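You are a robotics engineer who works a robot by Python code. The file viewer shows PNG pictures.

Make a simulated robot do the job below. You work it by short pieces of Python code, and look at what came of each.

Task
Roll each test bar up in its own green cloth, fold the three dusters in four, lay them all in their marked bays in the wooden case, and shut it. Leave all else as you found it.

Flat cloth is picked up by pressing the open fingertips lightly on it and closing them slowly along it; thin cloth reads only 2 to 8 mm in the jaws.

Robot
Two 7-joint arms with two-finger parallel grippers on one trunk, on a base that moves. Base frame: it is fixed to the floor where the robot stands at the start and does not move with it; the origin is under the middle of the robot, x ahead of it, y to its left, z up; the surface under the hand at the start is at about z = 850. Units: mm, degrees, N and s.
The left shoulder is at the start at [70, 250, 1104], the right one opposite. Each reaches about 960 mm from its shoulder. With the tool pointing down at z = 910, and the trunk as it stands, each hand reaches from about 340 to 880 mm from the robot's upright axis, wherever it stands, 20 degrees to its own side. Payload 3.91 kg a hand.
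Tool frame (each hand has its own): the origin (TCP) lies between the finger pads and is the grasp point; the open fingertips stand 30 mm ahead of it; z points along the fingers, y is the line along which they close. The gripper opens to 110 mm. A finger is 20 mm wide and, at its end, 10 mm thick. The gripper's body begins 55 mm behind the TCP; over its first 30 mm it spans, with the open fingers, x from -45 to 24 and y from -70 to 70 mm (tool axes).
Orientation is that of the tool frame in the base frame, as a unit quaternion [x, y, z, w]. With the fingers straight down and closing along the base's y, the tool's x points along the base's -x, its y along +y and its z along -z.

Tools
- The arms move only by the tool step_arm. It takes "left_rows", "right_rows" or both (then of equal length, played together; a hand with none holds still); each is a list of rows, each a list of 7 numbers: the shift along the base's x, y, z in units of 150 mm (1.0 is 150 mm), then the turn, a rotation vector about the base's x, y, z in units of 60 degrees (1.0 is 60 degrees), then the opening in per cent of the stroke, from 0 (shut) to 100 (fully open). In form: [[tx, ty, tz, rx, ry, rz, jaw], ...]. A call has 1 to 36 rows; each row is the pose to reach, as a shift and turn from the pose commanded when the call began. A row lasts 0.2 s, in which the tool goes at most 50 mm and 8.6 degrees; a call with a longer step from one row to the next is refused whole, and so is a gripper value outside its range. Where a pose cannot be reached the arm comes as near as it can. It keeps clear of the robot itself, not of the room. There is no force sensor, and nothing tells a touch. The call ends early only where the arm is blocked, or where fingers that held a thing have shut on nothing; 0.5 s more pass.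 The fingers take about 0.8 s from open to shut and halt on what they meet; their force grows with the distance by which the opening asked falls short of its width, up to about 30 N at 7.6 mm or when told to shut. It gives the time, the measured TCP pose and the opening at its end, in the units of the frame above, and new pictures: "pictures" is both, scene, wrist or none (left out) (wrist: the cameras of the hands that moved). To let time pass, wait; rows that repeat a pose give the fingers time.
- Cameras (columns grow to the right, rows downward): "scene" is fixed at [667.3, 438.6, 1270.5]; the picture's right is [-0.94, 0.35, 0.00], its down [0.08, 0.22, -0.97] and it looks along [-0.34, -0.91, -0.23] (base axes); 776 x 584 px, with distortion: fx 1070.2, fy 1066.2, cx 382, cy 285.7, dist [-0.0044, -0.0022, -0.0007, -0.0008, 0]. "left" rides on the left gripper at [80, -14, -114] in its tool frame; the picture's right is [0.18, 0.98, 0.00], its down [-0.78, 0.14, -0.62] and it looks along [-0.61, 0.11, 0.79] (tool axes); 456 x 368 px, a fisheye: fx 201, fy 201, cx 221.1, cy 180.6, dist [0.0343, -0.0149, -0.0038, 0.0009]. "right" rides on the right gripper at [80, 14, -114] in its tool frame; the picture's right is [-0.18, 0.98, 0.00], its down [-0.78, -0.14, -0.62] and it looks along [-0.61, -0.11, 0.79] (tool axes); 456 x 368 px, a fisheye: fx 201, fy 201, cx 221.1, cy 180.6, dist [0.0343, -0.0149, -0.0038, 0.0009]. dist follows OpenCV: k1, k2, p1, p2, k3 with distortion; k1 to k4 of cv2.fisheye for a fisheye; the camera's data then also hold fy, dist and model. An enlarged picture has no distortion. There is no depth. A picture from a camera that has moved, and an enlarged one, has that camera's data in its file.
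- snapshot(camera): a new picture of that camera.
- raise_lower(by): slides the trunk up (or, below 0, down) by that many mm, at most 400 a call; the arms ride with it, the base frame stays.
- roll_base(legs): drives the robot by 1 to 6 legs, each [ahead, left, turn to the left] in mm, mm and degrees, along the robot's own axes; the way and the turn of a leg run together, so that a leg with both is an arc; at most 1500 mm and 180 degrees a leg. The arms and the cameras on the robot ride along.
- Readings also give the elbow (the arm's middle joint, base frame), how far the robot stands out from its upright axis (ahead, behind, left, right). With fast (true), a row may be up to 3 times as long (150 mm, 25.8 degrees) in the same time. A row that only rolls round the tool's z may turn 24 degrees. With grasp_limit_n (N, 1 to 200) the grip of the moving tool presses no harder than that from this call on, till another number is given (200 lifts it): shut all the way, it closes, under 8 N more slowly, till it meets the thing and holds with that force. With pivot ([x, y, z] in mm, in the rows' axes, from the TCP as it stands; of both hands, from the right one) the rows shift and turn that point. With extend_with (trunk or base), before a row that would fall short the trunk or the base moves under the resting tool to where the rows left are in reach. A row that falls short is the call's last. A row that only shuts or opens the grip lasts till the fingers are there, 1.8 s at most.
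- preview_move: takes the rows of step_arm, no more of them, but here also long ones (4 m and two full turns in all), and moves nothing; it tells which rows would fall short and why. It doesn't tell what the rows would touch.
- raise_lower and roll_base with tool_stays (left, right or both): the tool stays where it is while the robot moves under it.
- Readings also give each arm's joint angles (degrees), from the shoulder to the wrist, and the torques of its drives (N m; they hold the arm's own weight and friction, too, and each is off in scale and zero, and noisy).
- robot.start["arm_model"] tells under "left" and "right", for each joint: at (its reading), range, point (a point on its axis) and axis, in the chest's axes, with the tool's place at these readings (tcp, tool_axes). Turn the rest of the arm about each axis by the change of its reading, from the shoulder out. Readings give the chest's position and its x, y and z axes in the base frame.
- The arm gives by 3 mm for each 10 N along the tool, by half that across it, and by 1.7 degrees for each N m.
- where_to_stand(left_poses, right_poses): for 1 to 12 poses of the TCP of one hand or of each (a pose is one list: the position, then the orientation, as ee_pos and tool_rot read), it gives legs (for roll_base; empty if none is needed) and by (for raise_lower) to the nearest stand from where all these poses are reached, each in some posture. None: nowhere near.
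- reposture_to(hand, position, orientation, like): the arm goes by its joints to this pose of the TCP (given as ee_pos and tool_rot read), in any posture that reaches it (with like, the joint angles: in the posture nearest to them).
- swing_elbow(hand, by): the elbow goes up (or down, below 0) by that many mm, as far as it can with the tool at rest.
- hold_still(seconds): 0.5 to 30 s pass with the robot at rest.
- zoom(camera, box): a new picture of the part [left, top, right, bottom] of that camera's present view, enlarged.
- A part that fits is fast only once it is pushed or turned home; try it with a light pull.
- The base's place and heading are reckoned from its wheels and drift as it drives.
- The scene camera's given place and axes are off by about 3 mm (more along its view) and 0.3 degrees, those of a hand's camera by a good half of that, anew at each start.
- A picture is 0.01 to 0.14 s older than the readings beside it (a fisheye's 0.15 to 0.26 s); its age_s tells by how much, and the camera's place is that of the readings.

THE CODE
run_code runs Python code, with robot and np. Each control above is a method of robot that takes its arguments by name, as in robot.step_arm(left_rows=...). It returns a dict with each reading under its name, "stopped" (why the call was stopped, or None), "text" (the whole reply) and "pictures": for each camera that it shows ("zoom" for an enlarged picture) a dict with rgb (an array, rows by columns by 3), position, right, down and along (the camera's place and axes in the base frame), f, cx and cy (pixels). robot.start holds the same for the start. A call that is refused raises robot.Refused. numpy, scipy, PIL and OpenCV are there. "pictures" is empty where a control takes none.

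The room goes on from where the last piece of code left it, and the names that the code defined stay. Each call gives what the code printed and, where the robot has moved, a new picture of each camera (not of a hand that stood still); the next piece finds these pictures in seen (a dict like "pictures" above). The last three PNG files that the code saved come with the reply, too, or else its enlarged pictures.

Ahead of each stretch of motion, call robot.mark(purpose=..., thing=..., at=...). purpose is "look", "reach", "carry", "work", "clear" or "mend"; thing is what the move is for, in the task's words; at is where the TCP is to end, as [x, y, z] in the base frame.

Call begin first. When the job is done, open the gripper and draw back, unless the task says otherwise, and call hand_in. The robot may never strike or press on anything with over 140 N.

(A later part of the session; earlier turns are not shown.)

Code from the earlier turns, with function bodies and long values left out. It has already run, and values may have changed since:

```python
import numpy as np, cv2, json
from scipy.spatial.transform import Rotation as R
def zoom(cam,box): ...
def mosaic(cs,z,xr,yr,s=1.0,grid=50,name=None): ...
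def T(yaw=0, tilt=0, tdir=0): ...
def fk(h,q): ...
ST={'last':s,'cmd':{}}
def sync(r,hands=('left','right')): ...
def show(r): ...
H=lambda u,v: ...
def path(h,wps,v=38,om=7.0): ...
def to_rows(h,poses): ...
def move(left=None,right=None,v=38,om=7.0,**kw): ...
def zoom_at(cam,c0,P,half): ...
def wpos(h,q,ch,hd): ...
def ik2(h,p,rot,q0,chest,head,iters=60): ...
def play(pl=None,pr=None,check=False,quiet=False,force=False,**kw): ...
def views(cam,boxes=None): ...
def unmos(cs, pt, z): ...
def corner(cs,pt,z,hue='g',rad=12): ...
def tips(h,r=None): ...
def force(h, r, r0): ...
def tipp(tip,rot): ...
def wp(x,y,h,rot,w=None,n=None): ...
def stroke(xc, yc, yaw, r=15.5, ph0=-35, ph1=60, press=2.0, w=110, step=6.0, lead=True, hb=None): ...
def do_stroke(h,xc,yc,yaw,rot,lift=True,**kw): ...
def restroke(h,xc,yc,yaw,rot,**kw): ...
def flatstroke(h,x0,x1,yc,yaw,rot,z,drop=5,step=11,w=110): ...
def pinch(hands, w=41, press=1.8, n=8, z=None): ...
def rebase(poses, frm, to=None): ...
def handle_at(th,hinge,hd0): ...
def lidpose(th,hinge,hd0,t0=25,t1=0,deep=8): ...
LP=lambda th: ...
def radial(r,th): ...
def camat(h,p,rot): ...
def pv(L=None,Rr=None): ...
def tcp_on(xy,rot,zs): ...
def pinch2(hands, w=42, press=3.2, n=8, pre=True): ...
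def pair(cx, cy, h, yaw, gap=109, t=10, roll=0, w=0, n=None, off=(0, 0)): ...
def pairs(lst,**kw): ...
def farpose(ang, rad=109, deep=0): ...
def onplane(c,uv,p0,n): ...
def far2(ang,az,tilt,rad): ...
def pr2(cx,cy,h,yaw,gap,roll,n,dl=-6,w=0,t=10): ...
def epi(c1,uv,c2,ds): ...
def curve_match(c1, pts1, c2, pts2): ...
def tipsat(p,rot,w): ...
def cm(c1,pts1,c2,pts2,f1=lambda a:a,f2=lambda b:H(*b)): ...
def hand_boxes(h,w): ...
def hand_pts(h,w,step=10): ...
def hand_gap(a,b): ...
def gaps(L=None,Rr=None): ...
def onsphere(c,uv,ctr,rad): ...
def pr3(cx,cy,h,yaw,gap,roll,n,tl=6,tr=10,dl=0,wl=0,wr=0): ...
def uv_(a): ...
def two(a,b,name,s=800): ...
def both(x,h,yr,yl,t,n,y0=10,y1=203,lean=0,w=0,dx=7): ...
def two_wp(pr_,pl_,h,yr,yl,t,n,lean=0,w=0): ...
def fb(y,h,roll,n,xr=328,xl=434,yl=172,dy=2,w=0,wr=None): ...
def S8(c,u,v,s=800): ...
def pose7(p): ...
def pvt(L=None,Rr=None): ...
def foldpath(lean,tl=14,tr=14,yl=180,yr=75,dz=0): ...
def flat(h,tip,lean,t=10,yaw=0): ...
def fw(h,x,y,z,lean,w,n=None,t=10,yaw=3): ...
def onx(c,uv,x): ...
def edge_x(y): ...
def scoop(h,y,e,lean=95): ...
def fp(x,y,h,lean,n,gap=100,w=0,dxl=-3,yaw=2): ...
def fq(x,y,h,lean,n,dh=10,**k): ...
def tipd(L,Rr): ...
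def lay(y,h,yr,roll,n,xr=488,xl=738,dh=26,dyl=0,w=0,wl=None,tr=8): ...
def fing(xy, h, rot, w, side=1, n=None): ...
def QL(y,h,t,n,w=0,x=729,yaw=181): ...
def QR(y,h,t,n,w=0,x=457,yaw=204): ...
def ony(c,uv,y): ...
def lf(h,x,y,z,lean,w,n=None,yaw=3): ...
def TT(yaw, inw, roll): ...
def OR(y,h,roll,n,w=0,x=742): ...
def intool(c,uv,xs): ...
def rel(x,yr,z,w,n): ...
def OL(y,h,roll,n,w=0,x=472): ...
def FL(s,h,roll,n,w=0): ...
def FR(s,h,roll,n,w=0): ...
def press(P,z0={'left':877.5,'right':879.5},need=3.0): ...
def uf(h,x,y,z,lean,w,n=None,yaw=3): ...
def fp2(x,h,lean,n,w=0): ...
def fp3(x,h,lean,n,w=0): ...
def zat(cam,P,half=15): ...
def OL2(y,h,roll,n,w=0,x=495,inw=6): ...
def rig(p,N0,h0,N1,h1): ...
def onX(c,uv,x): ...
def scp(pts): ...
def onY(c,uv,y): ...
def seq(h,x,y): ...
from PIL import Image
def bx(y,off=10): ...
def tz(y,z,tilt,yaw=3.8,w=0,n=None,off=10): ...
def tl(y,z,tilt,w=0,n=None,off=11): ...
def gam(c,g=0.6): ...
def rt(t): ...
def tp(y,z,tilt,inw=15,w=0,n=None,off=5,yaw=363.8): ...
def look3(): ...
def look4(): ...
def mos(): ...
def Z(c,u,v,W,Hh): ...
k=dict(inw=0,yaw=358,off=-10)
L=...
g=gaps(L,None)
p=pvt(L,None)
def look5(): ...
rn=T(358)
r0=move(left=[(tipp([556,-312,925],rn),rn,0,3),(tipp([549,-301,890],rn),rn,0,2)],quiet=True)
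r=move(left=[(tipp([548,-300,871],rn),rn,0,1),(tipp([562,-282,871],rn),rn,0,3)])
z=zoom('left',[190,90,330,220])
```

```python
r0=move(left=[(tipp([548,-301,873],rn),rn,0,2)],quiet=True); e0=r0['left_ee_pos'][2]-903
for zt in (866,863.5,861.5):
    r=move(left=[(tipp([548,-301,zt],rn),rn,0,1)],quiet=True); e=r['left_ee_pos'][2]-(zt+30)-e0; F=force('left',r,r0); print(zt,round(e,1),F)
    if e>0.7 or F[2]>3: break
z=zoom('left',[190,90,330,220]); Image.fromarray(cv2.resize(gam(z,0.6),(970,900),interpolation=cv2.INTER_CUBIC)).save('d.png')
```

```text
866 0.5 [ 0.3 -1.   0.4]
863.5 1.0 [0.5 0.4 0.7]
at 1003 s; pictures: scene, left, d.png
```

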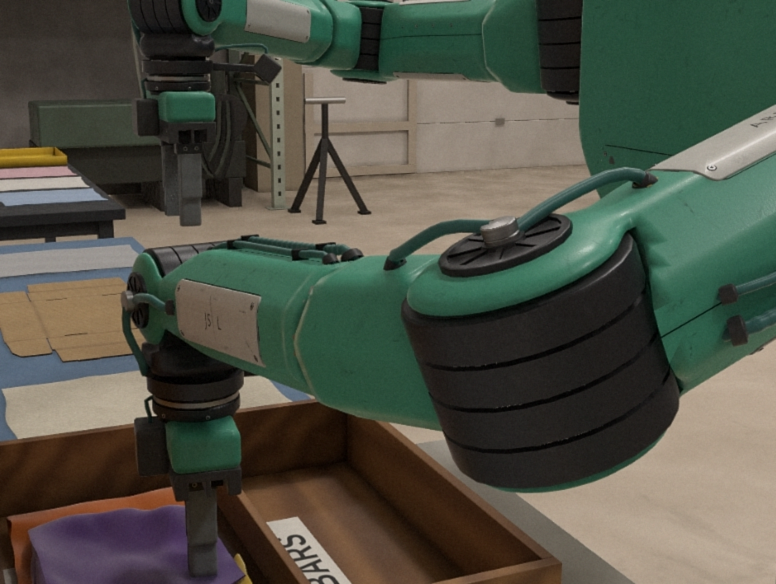

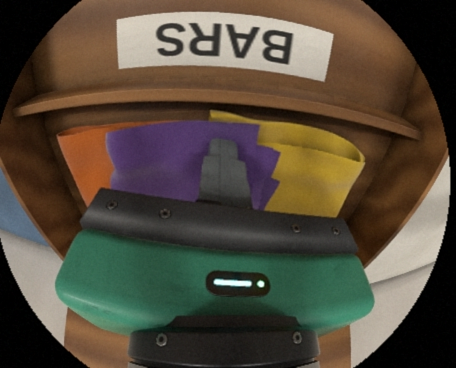

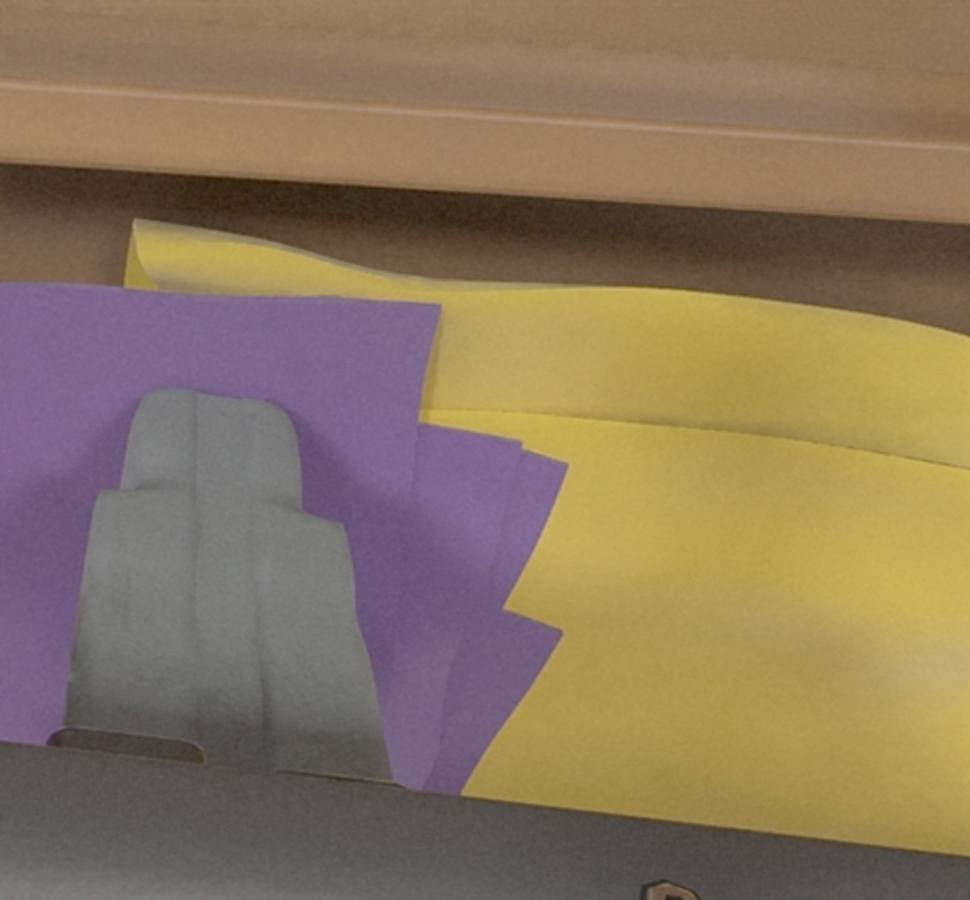

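```python
r=move(left=[(tipp([562,-284,863],rn),rn,0,3)]); print(force('left',r,r0))
z=zoom('left',[190,90,330,220]); Image.fromarray(cv2.resize(gam(z,0.6),(970,900),interpolation=cv2.INTER_CUBIC)).save('d.png')
```

```text
t 1003.5 stopped None base [27.8, -260.2, 3.5] chest z 1269.6
  left [562.6, -284.5, 893.2] err [ 0.6 -0.5  0.2] rot err 0.4 w 0.0 q [71, 10, -94, 88, 72, -82, 74] elb [452, 68, 1142]
  right [499.3, -651.2, 1109.5] err [-0.7 -1.2 -0.5] rot err 0.3 w 59.9 q [83, 81, -77, 122, 92, -96, 40] elb [216, -890, 1264]
[-1.  -1.1  0.7]
at 1004 s; pictures: scene, left, d.png
```

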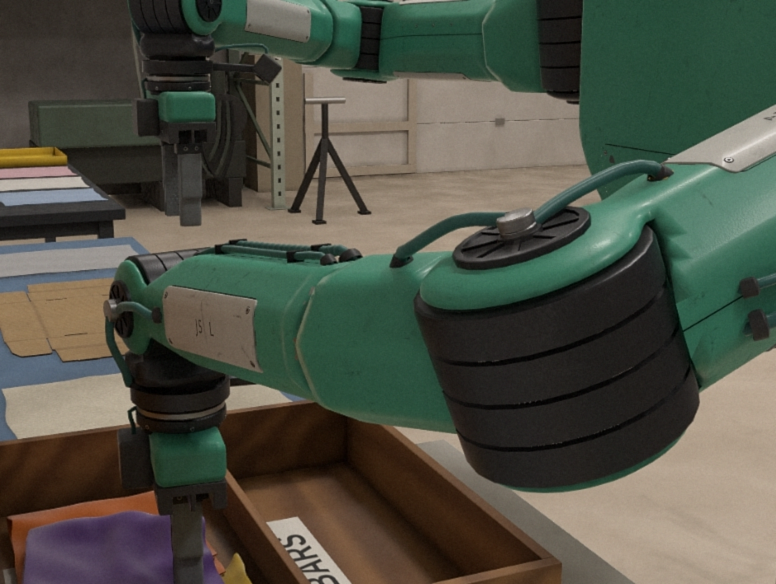

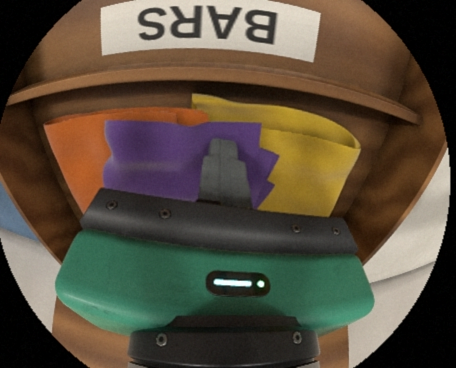

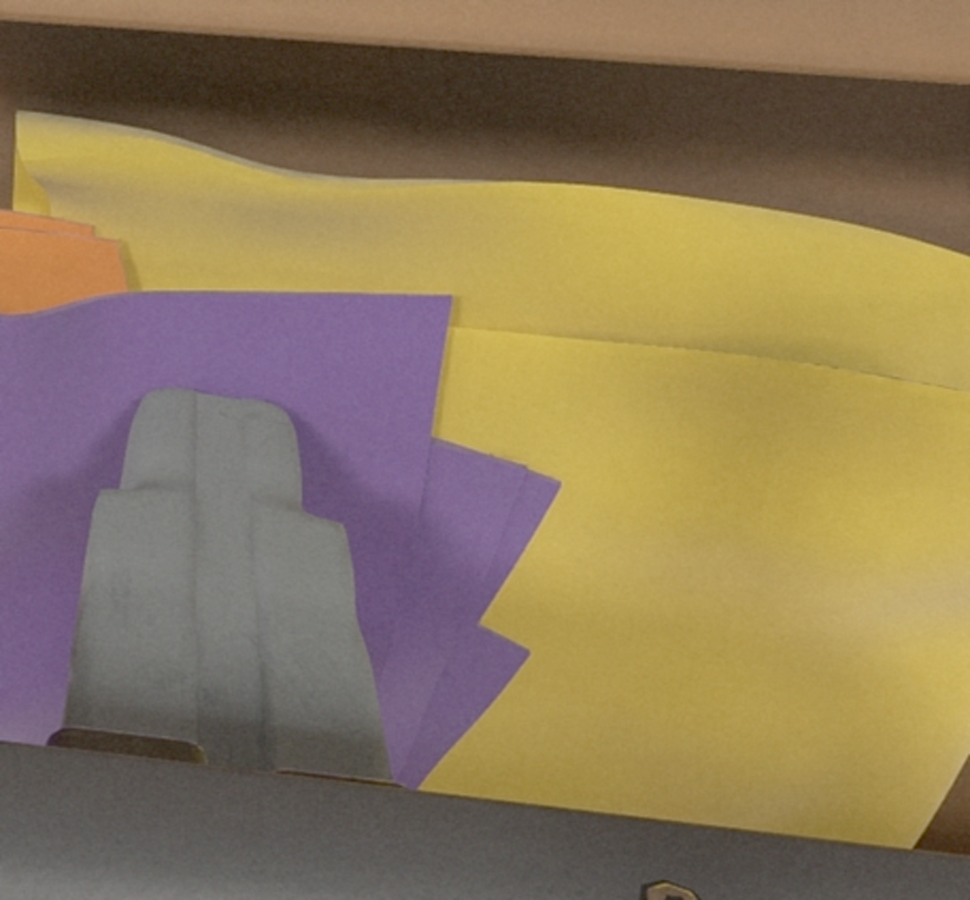

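```python
r=move(left=[(tipp([561,-284,880],rn),rn,0,1),(tipp([541,-290,884],rn),rn,0,2)],quiet=True)
V=views('left',[[190,70,330,200],[90,70,230,200],[260,90,380,220]])
A=mosaic(V,868,(490,640),(-420,-180),4,50,'a.png')
im=np.array(Image.open('a.png')); Image.fromarray((255*(im/255.)**0.7).astype(np.uint8)).save('a.png')
```

```text
at 1005 s; pictures: scene, left, a.png
```

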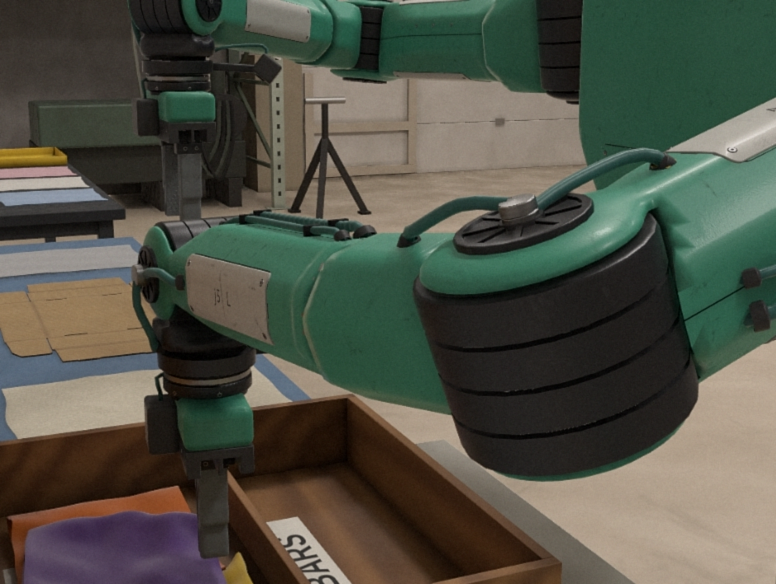

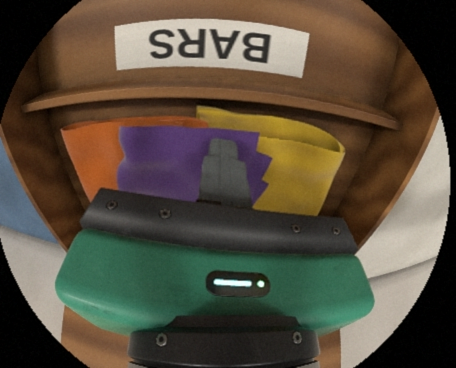

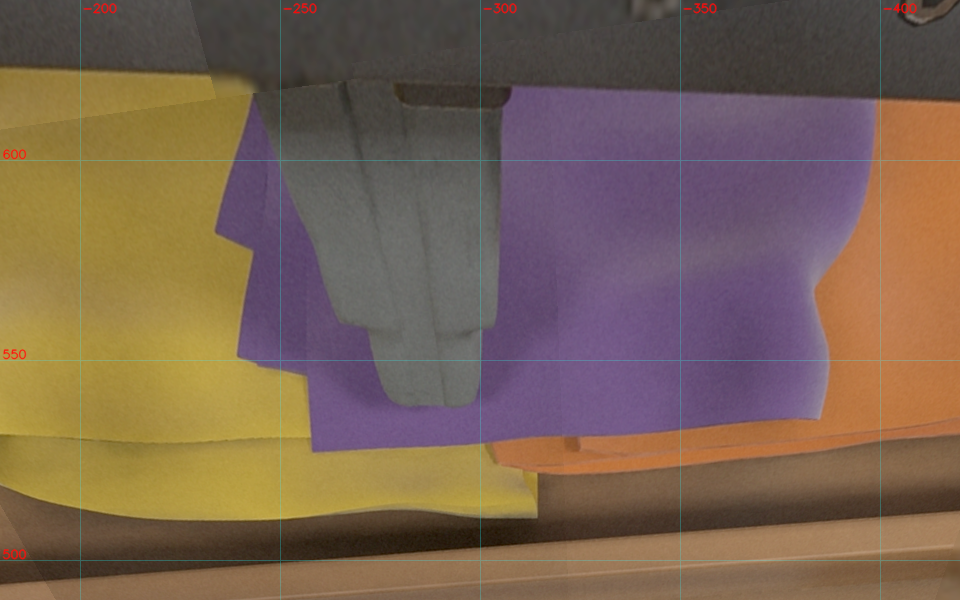

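```python
r0=move(left=[(tipp([535.5,-273,874],rn),rn,0,2)],quiet=True)
r=move(left=[(tipp([535.5,-272,861.5],rn),rn,0,2),(tipp([541,-250,861.5],rn),rn,0,3)]); print(force('left',r,r0))
z=zoom('left',[160,80,320,220]); Image.fromarray(cv2.resize(gam(z,0.6),(1030,900),interpolation=cv2.INTER_CUBIC)).save('d.png')
```

```text
t 1006.9 stopped None base [27.8, -260.2, 3.5] chest z 1269.9
  left [541.7, -250.7, 891.7] err [ 0.7 -0.7  0.2] rot err 0.4 w 0.0 q [71, 16, -95, 95, 71, -82, 76] elb [443, 104, 1142]
  right [499.4, -651.3, 1109.4] err [-0.6 -1.3 -0.6] rot err 0.3 w 59.9 q [83, 81, -77, 122, 92, -96, 40] elb [216, -890, 1264]
[-0.6  1.4  0.7]
at 1007 s; pictures: scene, left, d.png
```

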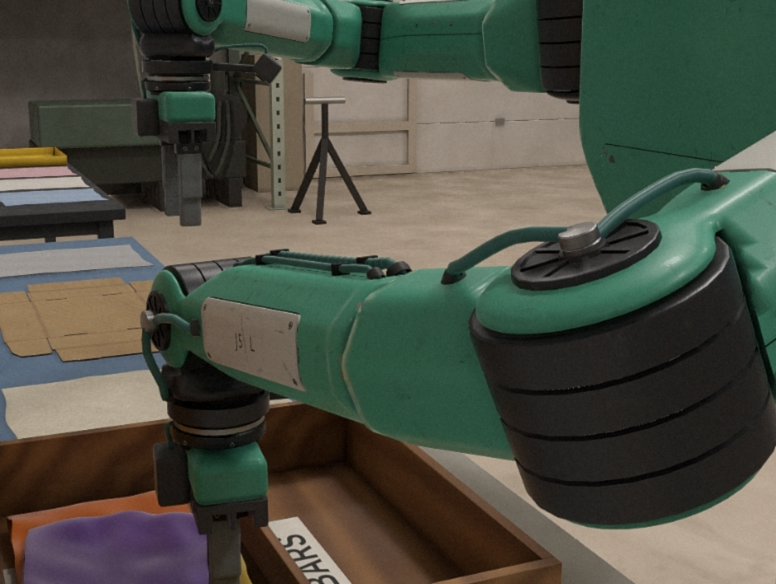

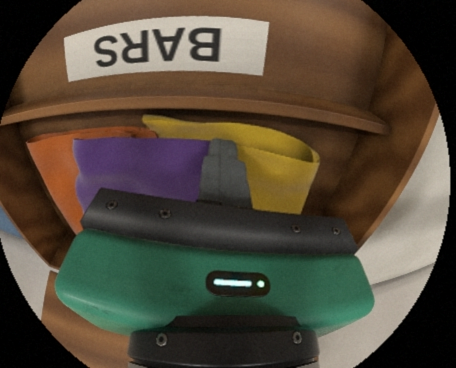

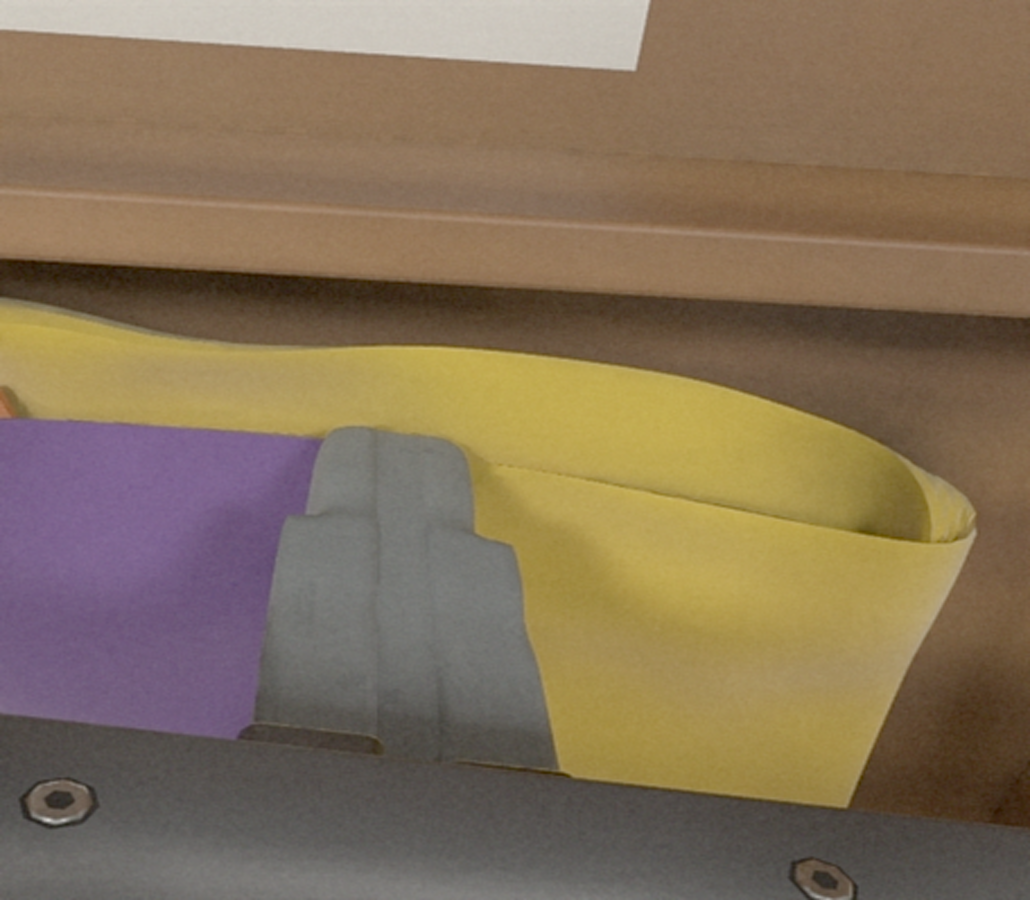

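```python
robot.mark(purpose='clear',thing='dusters',at=[600,-280,1060])
r=move(left=[(tipp([542,-250,900],rn),rn,0,2),([600,-280,1050],rn,0,4)],quiet=True)
V=views('left',[[150,30,260,140],[220,30,330,140],[150,90,260,200],[220,90,330,200]])
A=mosaic(V,866,(490,720),(-480,-130),3.2,50,'a.png')
im=np.array(Image.open('a.png')); Image.fromarray((255*(im/255.)**0.7).astype(np.uint8)).save('a.png'); z3,zs=look5()
```

```text
at 1009 s; pictures: scene, left, a.png, d.png
```

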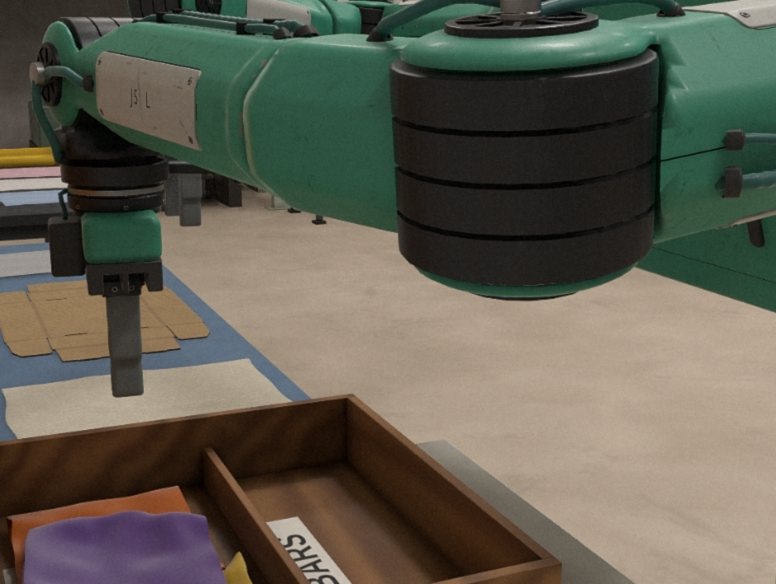

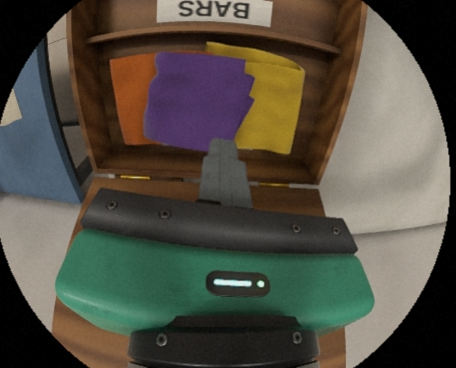

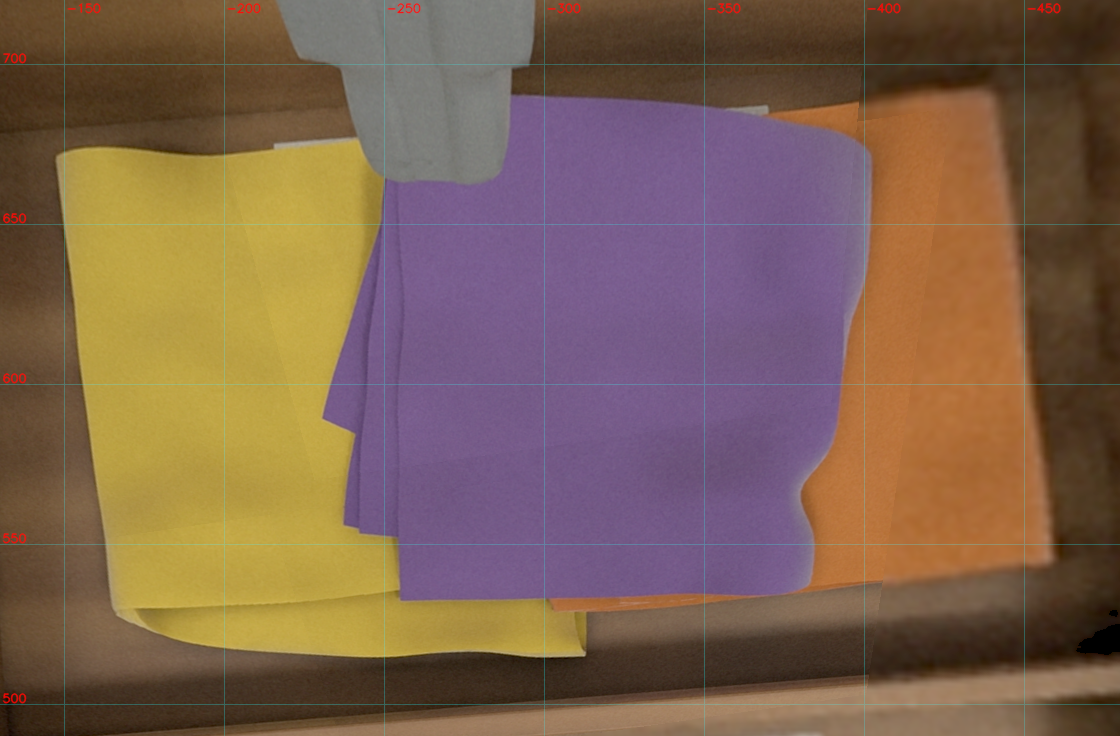

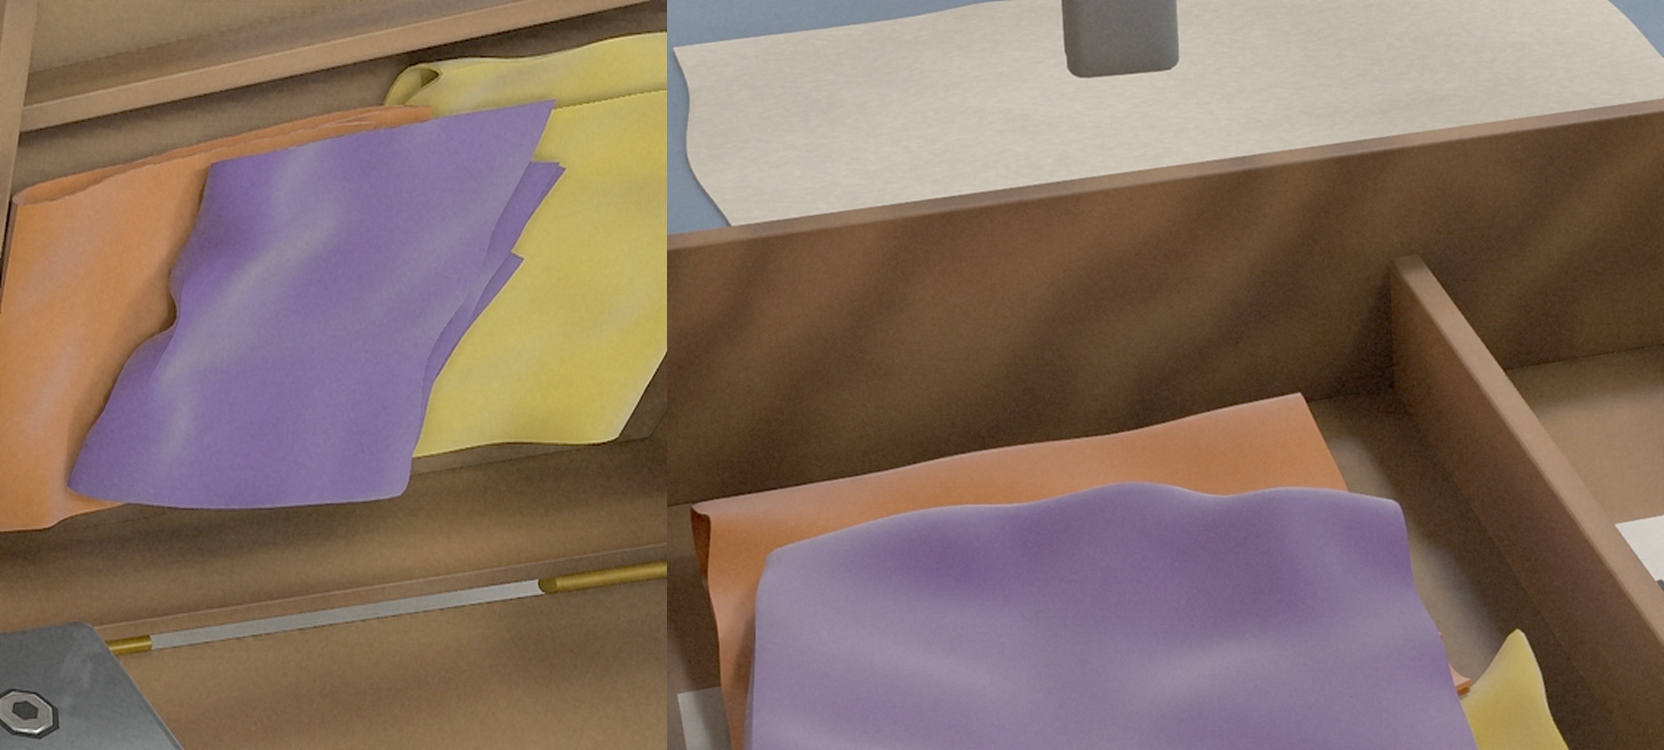

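```python
robot.mark(purpose='reach',thing='both rolled test bars',at=[485,515,1030])
Rb=R.from_euler('z',3.5,degrees=True); B=np.array([27.8,-260.2,0])
pl=B+Rb.apply([535,168,0]); pr=B+Rb.apply([505,-168,0]); pl[2]=pr[2]=1045
print(pl,pr)
L=[(pl,T(271.5),85,None)]; Rr=[(pr,T(91.5),85,None)]
g=gaps(L,Rr); p=pvt(L,Rr); print(min(g),p)
if min(g)>20 and p=='OK':
    r=move(left=L,right=Rr,om=7.5,quiet=True)
    r=robot.roll_base(legs=[[0,912,0]]); ST['last']=r; sync(r); show(r)
    Vl=views('left',[[150,0,300,120],[150,70,300,210]]); Vr=views('right',[[150,0,300,120],[150,70,300,210]])
    mosaic(Vl,870,(400,600),(660,1060),2.5,50,'a.png'); mosaic(Vr,870,(400,600),(320,720),2.5,50,'b.png')
    Image.fromarray(np.vstack([np.array(Image.open('a.png')),np.array(Image.open('b.png'))])).save('a.png')
```

```text
[ 551.54596251  -59.85238521 1045.        ] [ 542.11422784 -397.05713367 1045.        ]
226 OK
t 1017.4 stopped None base [-32.1, 663.1, 3.2] chest z 1268.6
  left [499.1, 860.6, 1045.0] err [0. 0. 0.] rot err 0.0 w 84.9 q [84, 42, -87, 111, 85, -90, -24] elb [320, 1188, 1237]
  right [487.7, 522.2, 1043.9] err [0. 0. 0.] rot err 0.0 w 84.9 q [79, 44, -82, 116, 83, -93, -17] elb [366, 171, 1214]
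at 1017 s; pictures: scene, right, left, b.png, a.png
```

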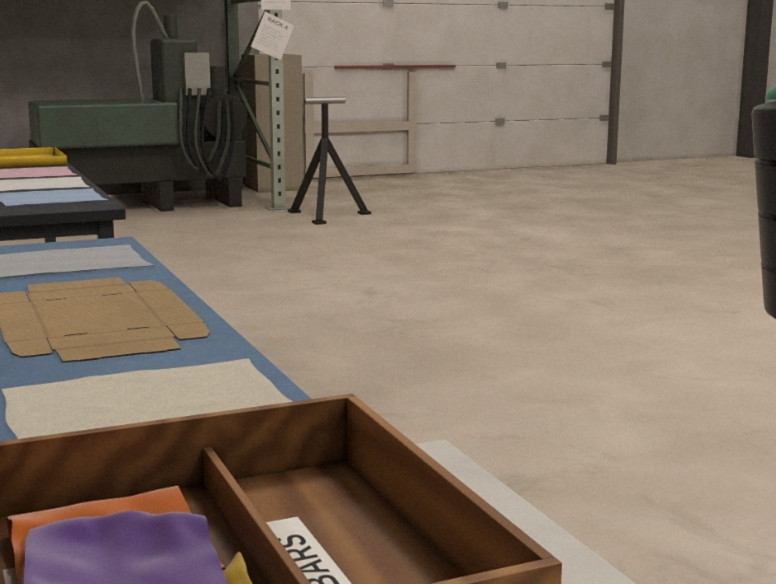

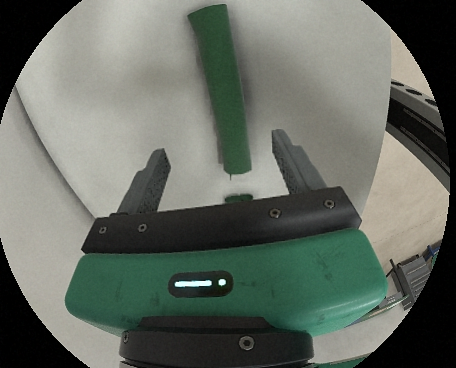

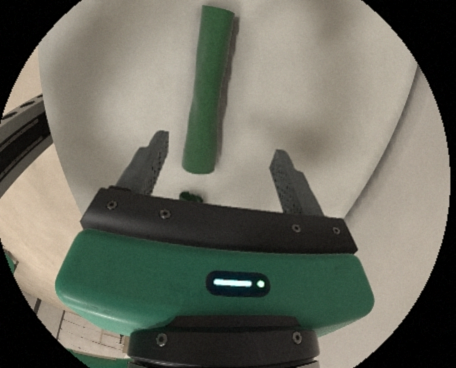

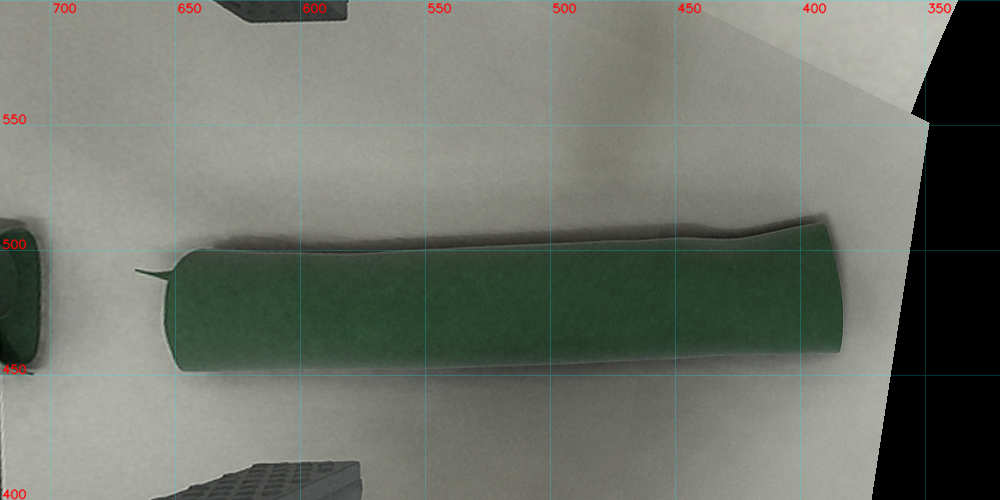

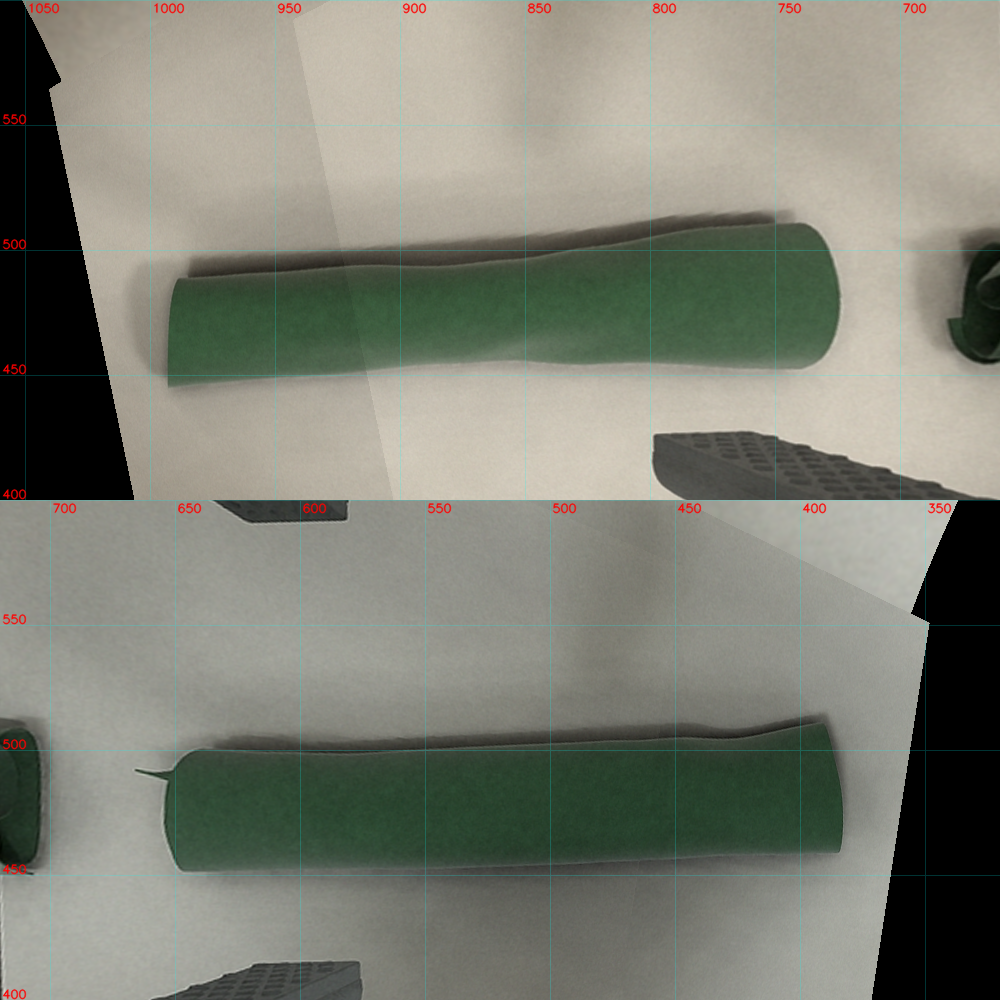

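```python
za=zoom('left',[174,180,208,214]); zb=zoom('right',[221,182,255,216])
Image.fromarray(np.hstack([cv2.resize(gam(za,0.45),(800,800),interpolation=cv2.INTER_CUBIC),cv2.resize(gam(zb,0.45),(800,800),interpolation=cv2.INTER_CUBIC)])).save('d.png')
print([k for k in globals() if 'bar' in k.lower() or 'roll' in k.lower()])
```

```text
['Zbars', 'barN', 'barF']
at 1017 s; pictures: d.png
```

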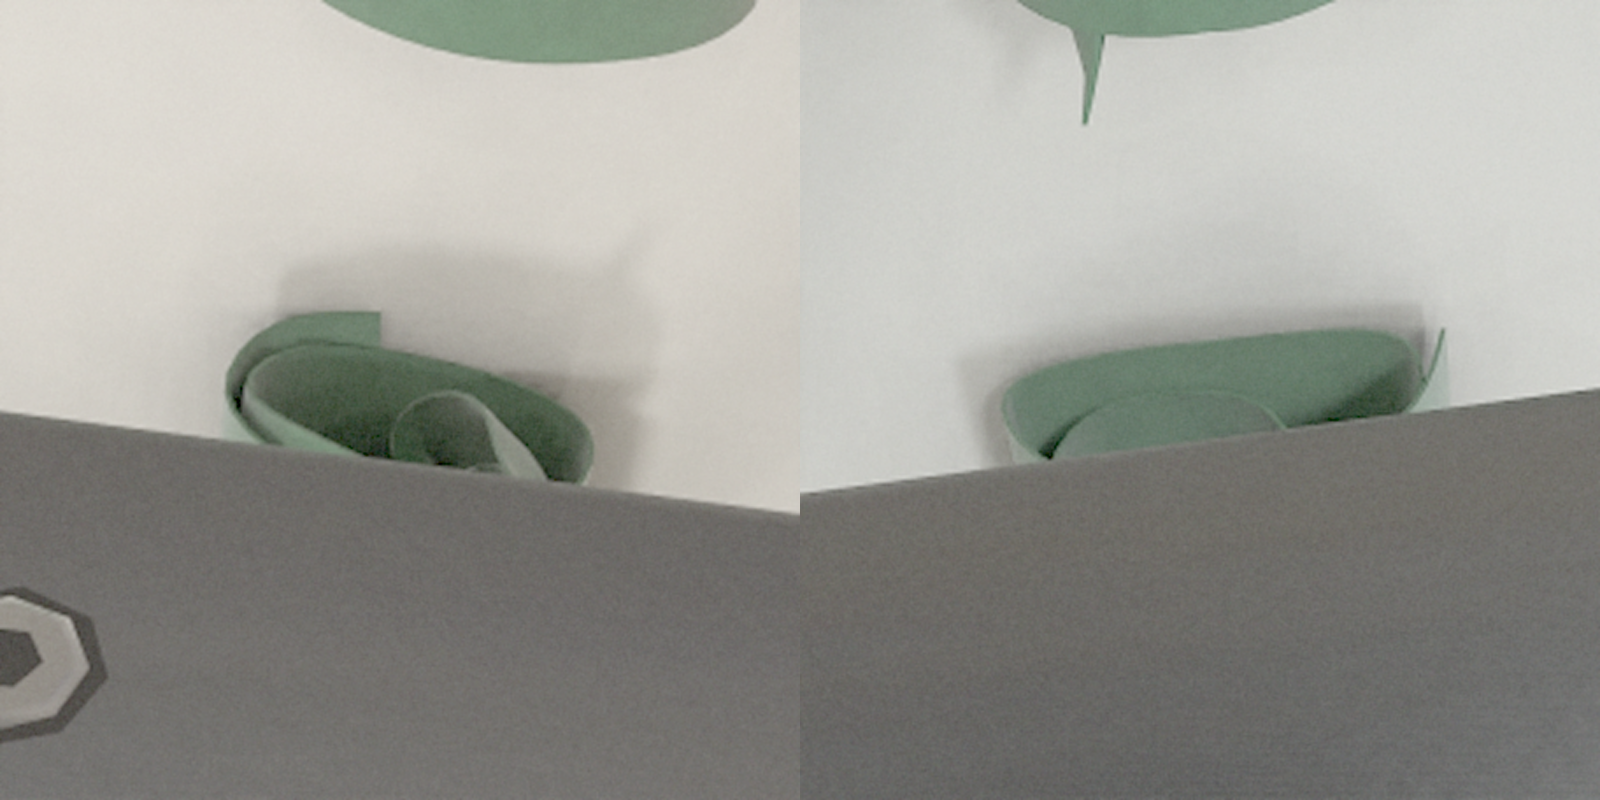

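```python
rl=T(273.5); rr=T(92)
PL=np.array([475.5,865.]); PR=np.array([478.,517.])
L=[wp(*PL,70,rl,78,3),wp(*PL,20,rl,74,2),wp(*PL,2.5,rl,72,2)]
Rr=[wp(*PR,72,rr,78,3),wp(*PR,22,rr,74,2),wp(*PR,4.5,rr,72,2)]
g=gaps(L,Rr); p=pvt(L,Rr); print(min(g),p)
if min(g)>20 and p=='OK':
    r=move(left=L,right=Rr); rA=r
    za=zoom('left',[130,20,320,210]); zb=zoom('right',[130,20,320,210])
    Image.fromarray(np.hstack([cv2.resize(gam(za,0.7),(800,800),interpolation=cv2.INTER_CUBIC),cv2.resize(gam(zb,0.7),(800,800),interpolation=cv2.INTER_CUBIC)])).save('d.png')
```

```text
247 OK
t 1020.1 stopped None base [-32.2, 663.1, 3.2] chest z 1269.0
  left [475.2, 865.7, 881.1] err [-0.3  0.7  0.1] rot err 0.3 w 71.1 q [70, 42, -95, 107, 70, -78, -21] elb [305, 1184, 1161]
  right [478.7, 517.9, 884.3] err [0.7 0.9 1.3] rot err 0.2 w 70.9 q [66, 43, -90, 111, 67, -80, -19] elb [349, 175, 1145]
at 1020 s; pictures: scene, right, left, d.png
```

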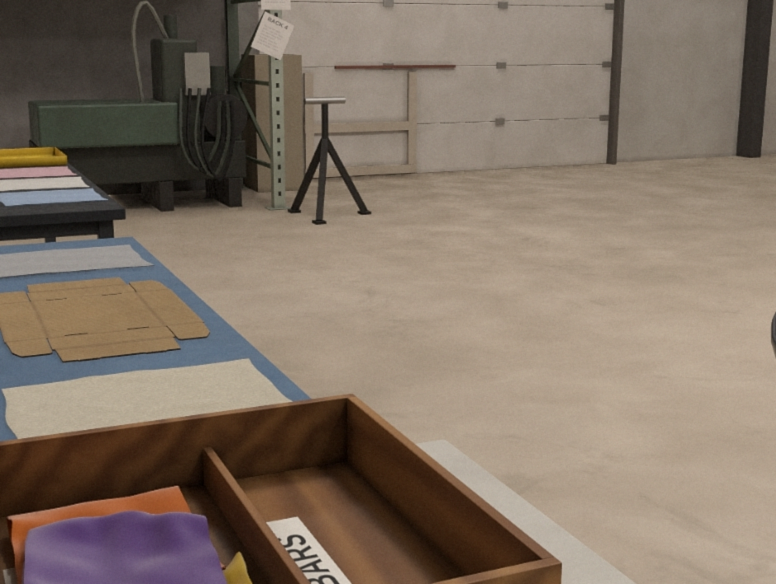

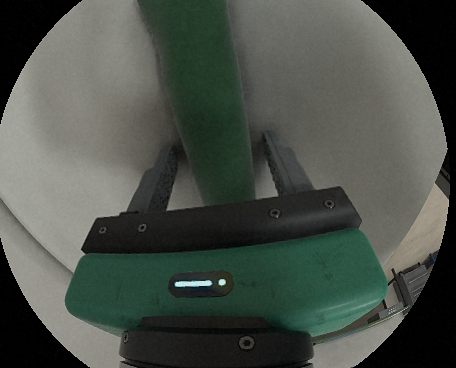

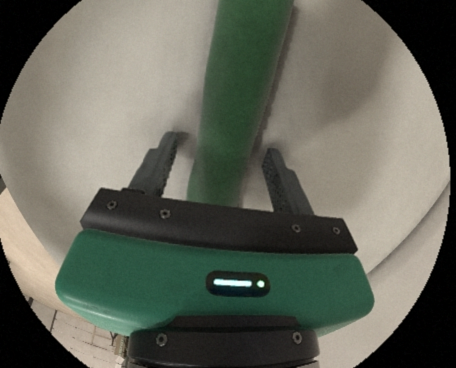

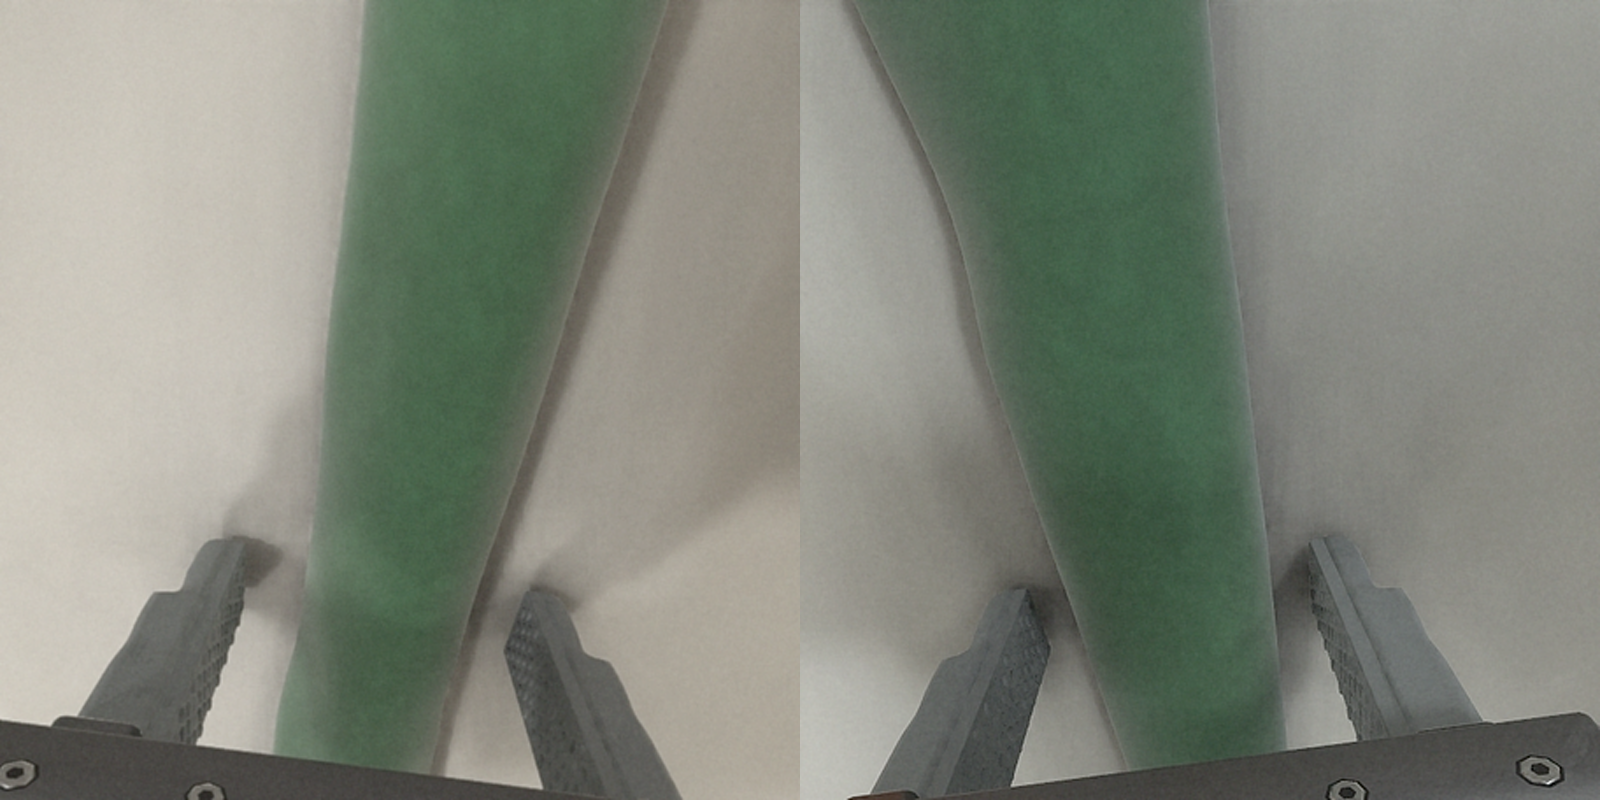

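```python
r=move(left=[(None,None,44,2),(None,None,28,3),(None,None,0,2)],right=[(None,None,44,2),(None,None,28,3),(None,None,0,2)]); rB=r
robot.mark(purpose='carry',thing='both rolled test bars',at=[455,-320,905])
r=move(left=[wp(*PL,10,rl,0,1),wp(*PL,40,rl,0,2)],right=[wp(*PR,12,rr,0,1),wp(*PR,42,rr,0,2)])
for h in ('left','right'): print(h,force(h,r,rB),np.round(np.array(r[h+'_joint torques'])-np.array(rB[h+'_joint torques']),2))
za=zoom('left',[130,0,330,210]); zb=zoom('right',[120,0,320,210])
Image.fromarray(np.hstack([cv2.resize(gam(za,0.7),(800,840),interpolation=cv2.INTER_CUBIC),cv2.resize(gam(zb,0.7),(800,840),interpolation=cv2.INTER_CUBIC)])).save('d.png')
```

```text
t 1027.5 stopped None base [-32.2, 663.1, 3.2] chest z 1269.0
  left [474.9, 865.2, 882.3] err [-0.6  0.2  1.3] rot err 0.3 w 31.0 q [70, 42, -95, 107, 70, -77, -21] elb [304, 1185, 1161]
  right [478.5, 517.5, 884.8] err [0.5 0.5 1.8] rot err 0.1 w 31.2 q [66, 43, -90, 111, 67, -81, -19] elb [349, 175, 1145]
t 1029.3 stopped None base [-32.2, 663.1, 3.2] chest z 1268.8
  left [474.4, 864.9, 919.0] err [-1.1 -0.1  0.5] rot err 0.3 w 30.6 q [73, 43, -93, 110, 73, -81, -20] elb [305, 1190, 1176]
  right [478.1, 517.6, 921.0] err [0.1 0.6 0.5] rot err 0.3 w 31.2 q [68, 44, -88, 114, 70, -84, -18] elb [351, 171, 1159]
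left [ -1.6   2.  -11.2] [ 5.62 -1.46  4.55  0.88  0.27  0.16  0.03]
right [ -1.3   1.3 -10.9] [ 4.6   0.69  4.43  0.68 -0.3   0.02  0.08]
at 1029 s; pictures: scene, right, left, d.png
```

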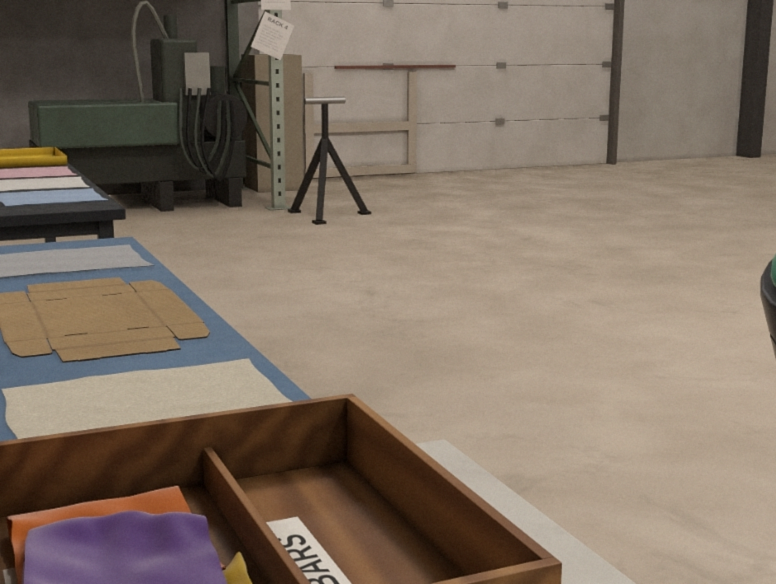

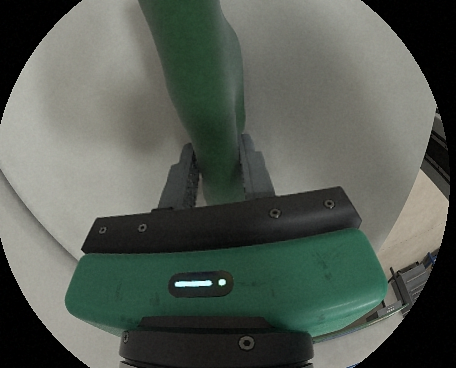

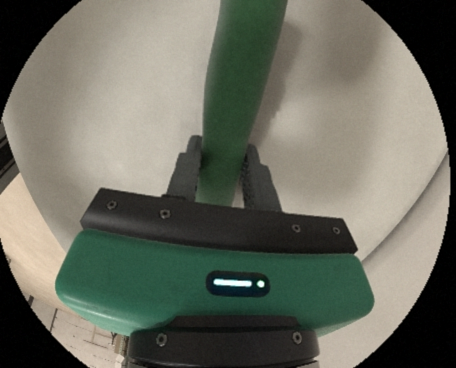

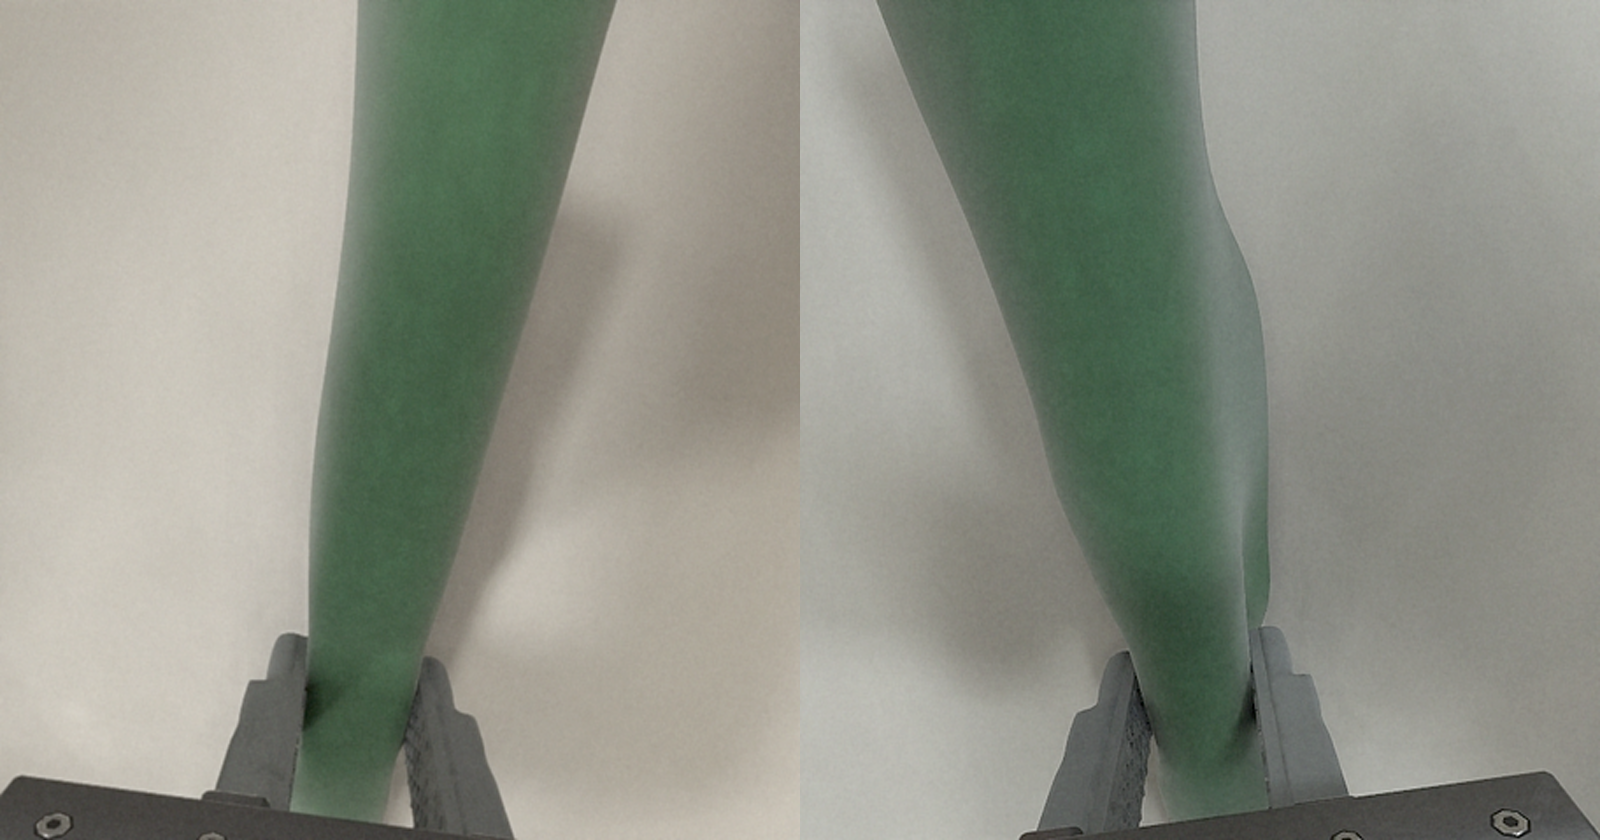

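```python
r=move(left=[wp(462,880,175,rl,0,None)],right=[wp(452,545,160,T(93.2),0,None)],v=30,quiet=True)
r=robot.roll_base(legs=[[0,-912,0]]); ST['last']=r; sync(r); show(r)
zs=zoom('scene',[100,300,560,584]); Image.fromarray(cv2.resize(gam(zs,0.7),(1200,int(1200*zs['rgb'].shape[0]/zs['rgb'].shape[1])),interpolation=cv2.INTER_CUBIC)).save('d.png')
```

```text
t 1045.9 stopped None base [30.4, -237.6, 3.5] chest z 1269.4
  left [518.0, -22.8, 1053.5] err [0. 0. 0.] rot err 0.0 w 30.6 q [84, 47, -86, 118, 86, -91, -19] elb [350, 311, 1240]
  right [509.3, -357.1, 1038.8] err [0. 0. 0.] rot err 0.0 w 31.2 q [78, 42, -82, 121, 82, -94, -11] elb [431, -719, 1206]
at 1046 s; pictures: scene, right, left, d.png
```

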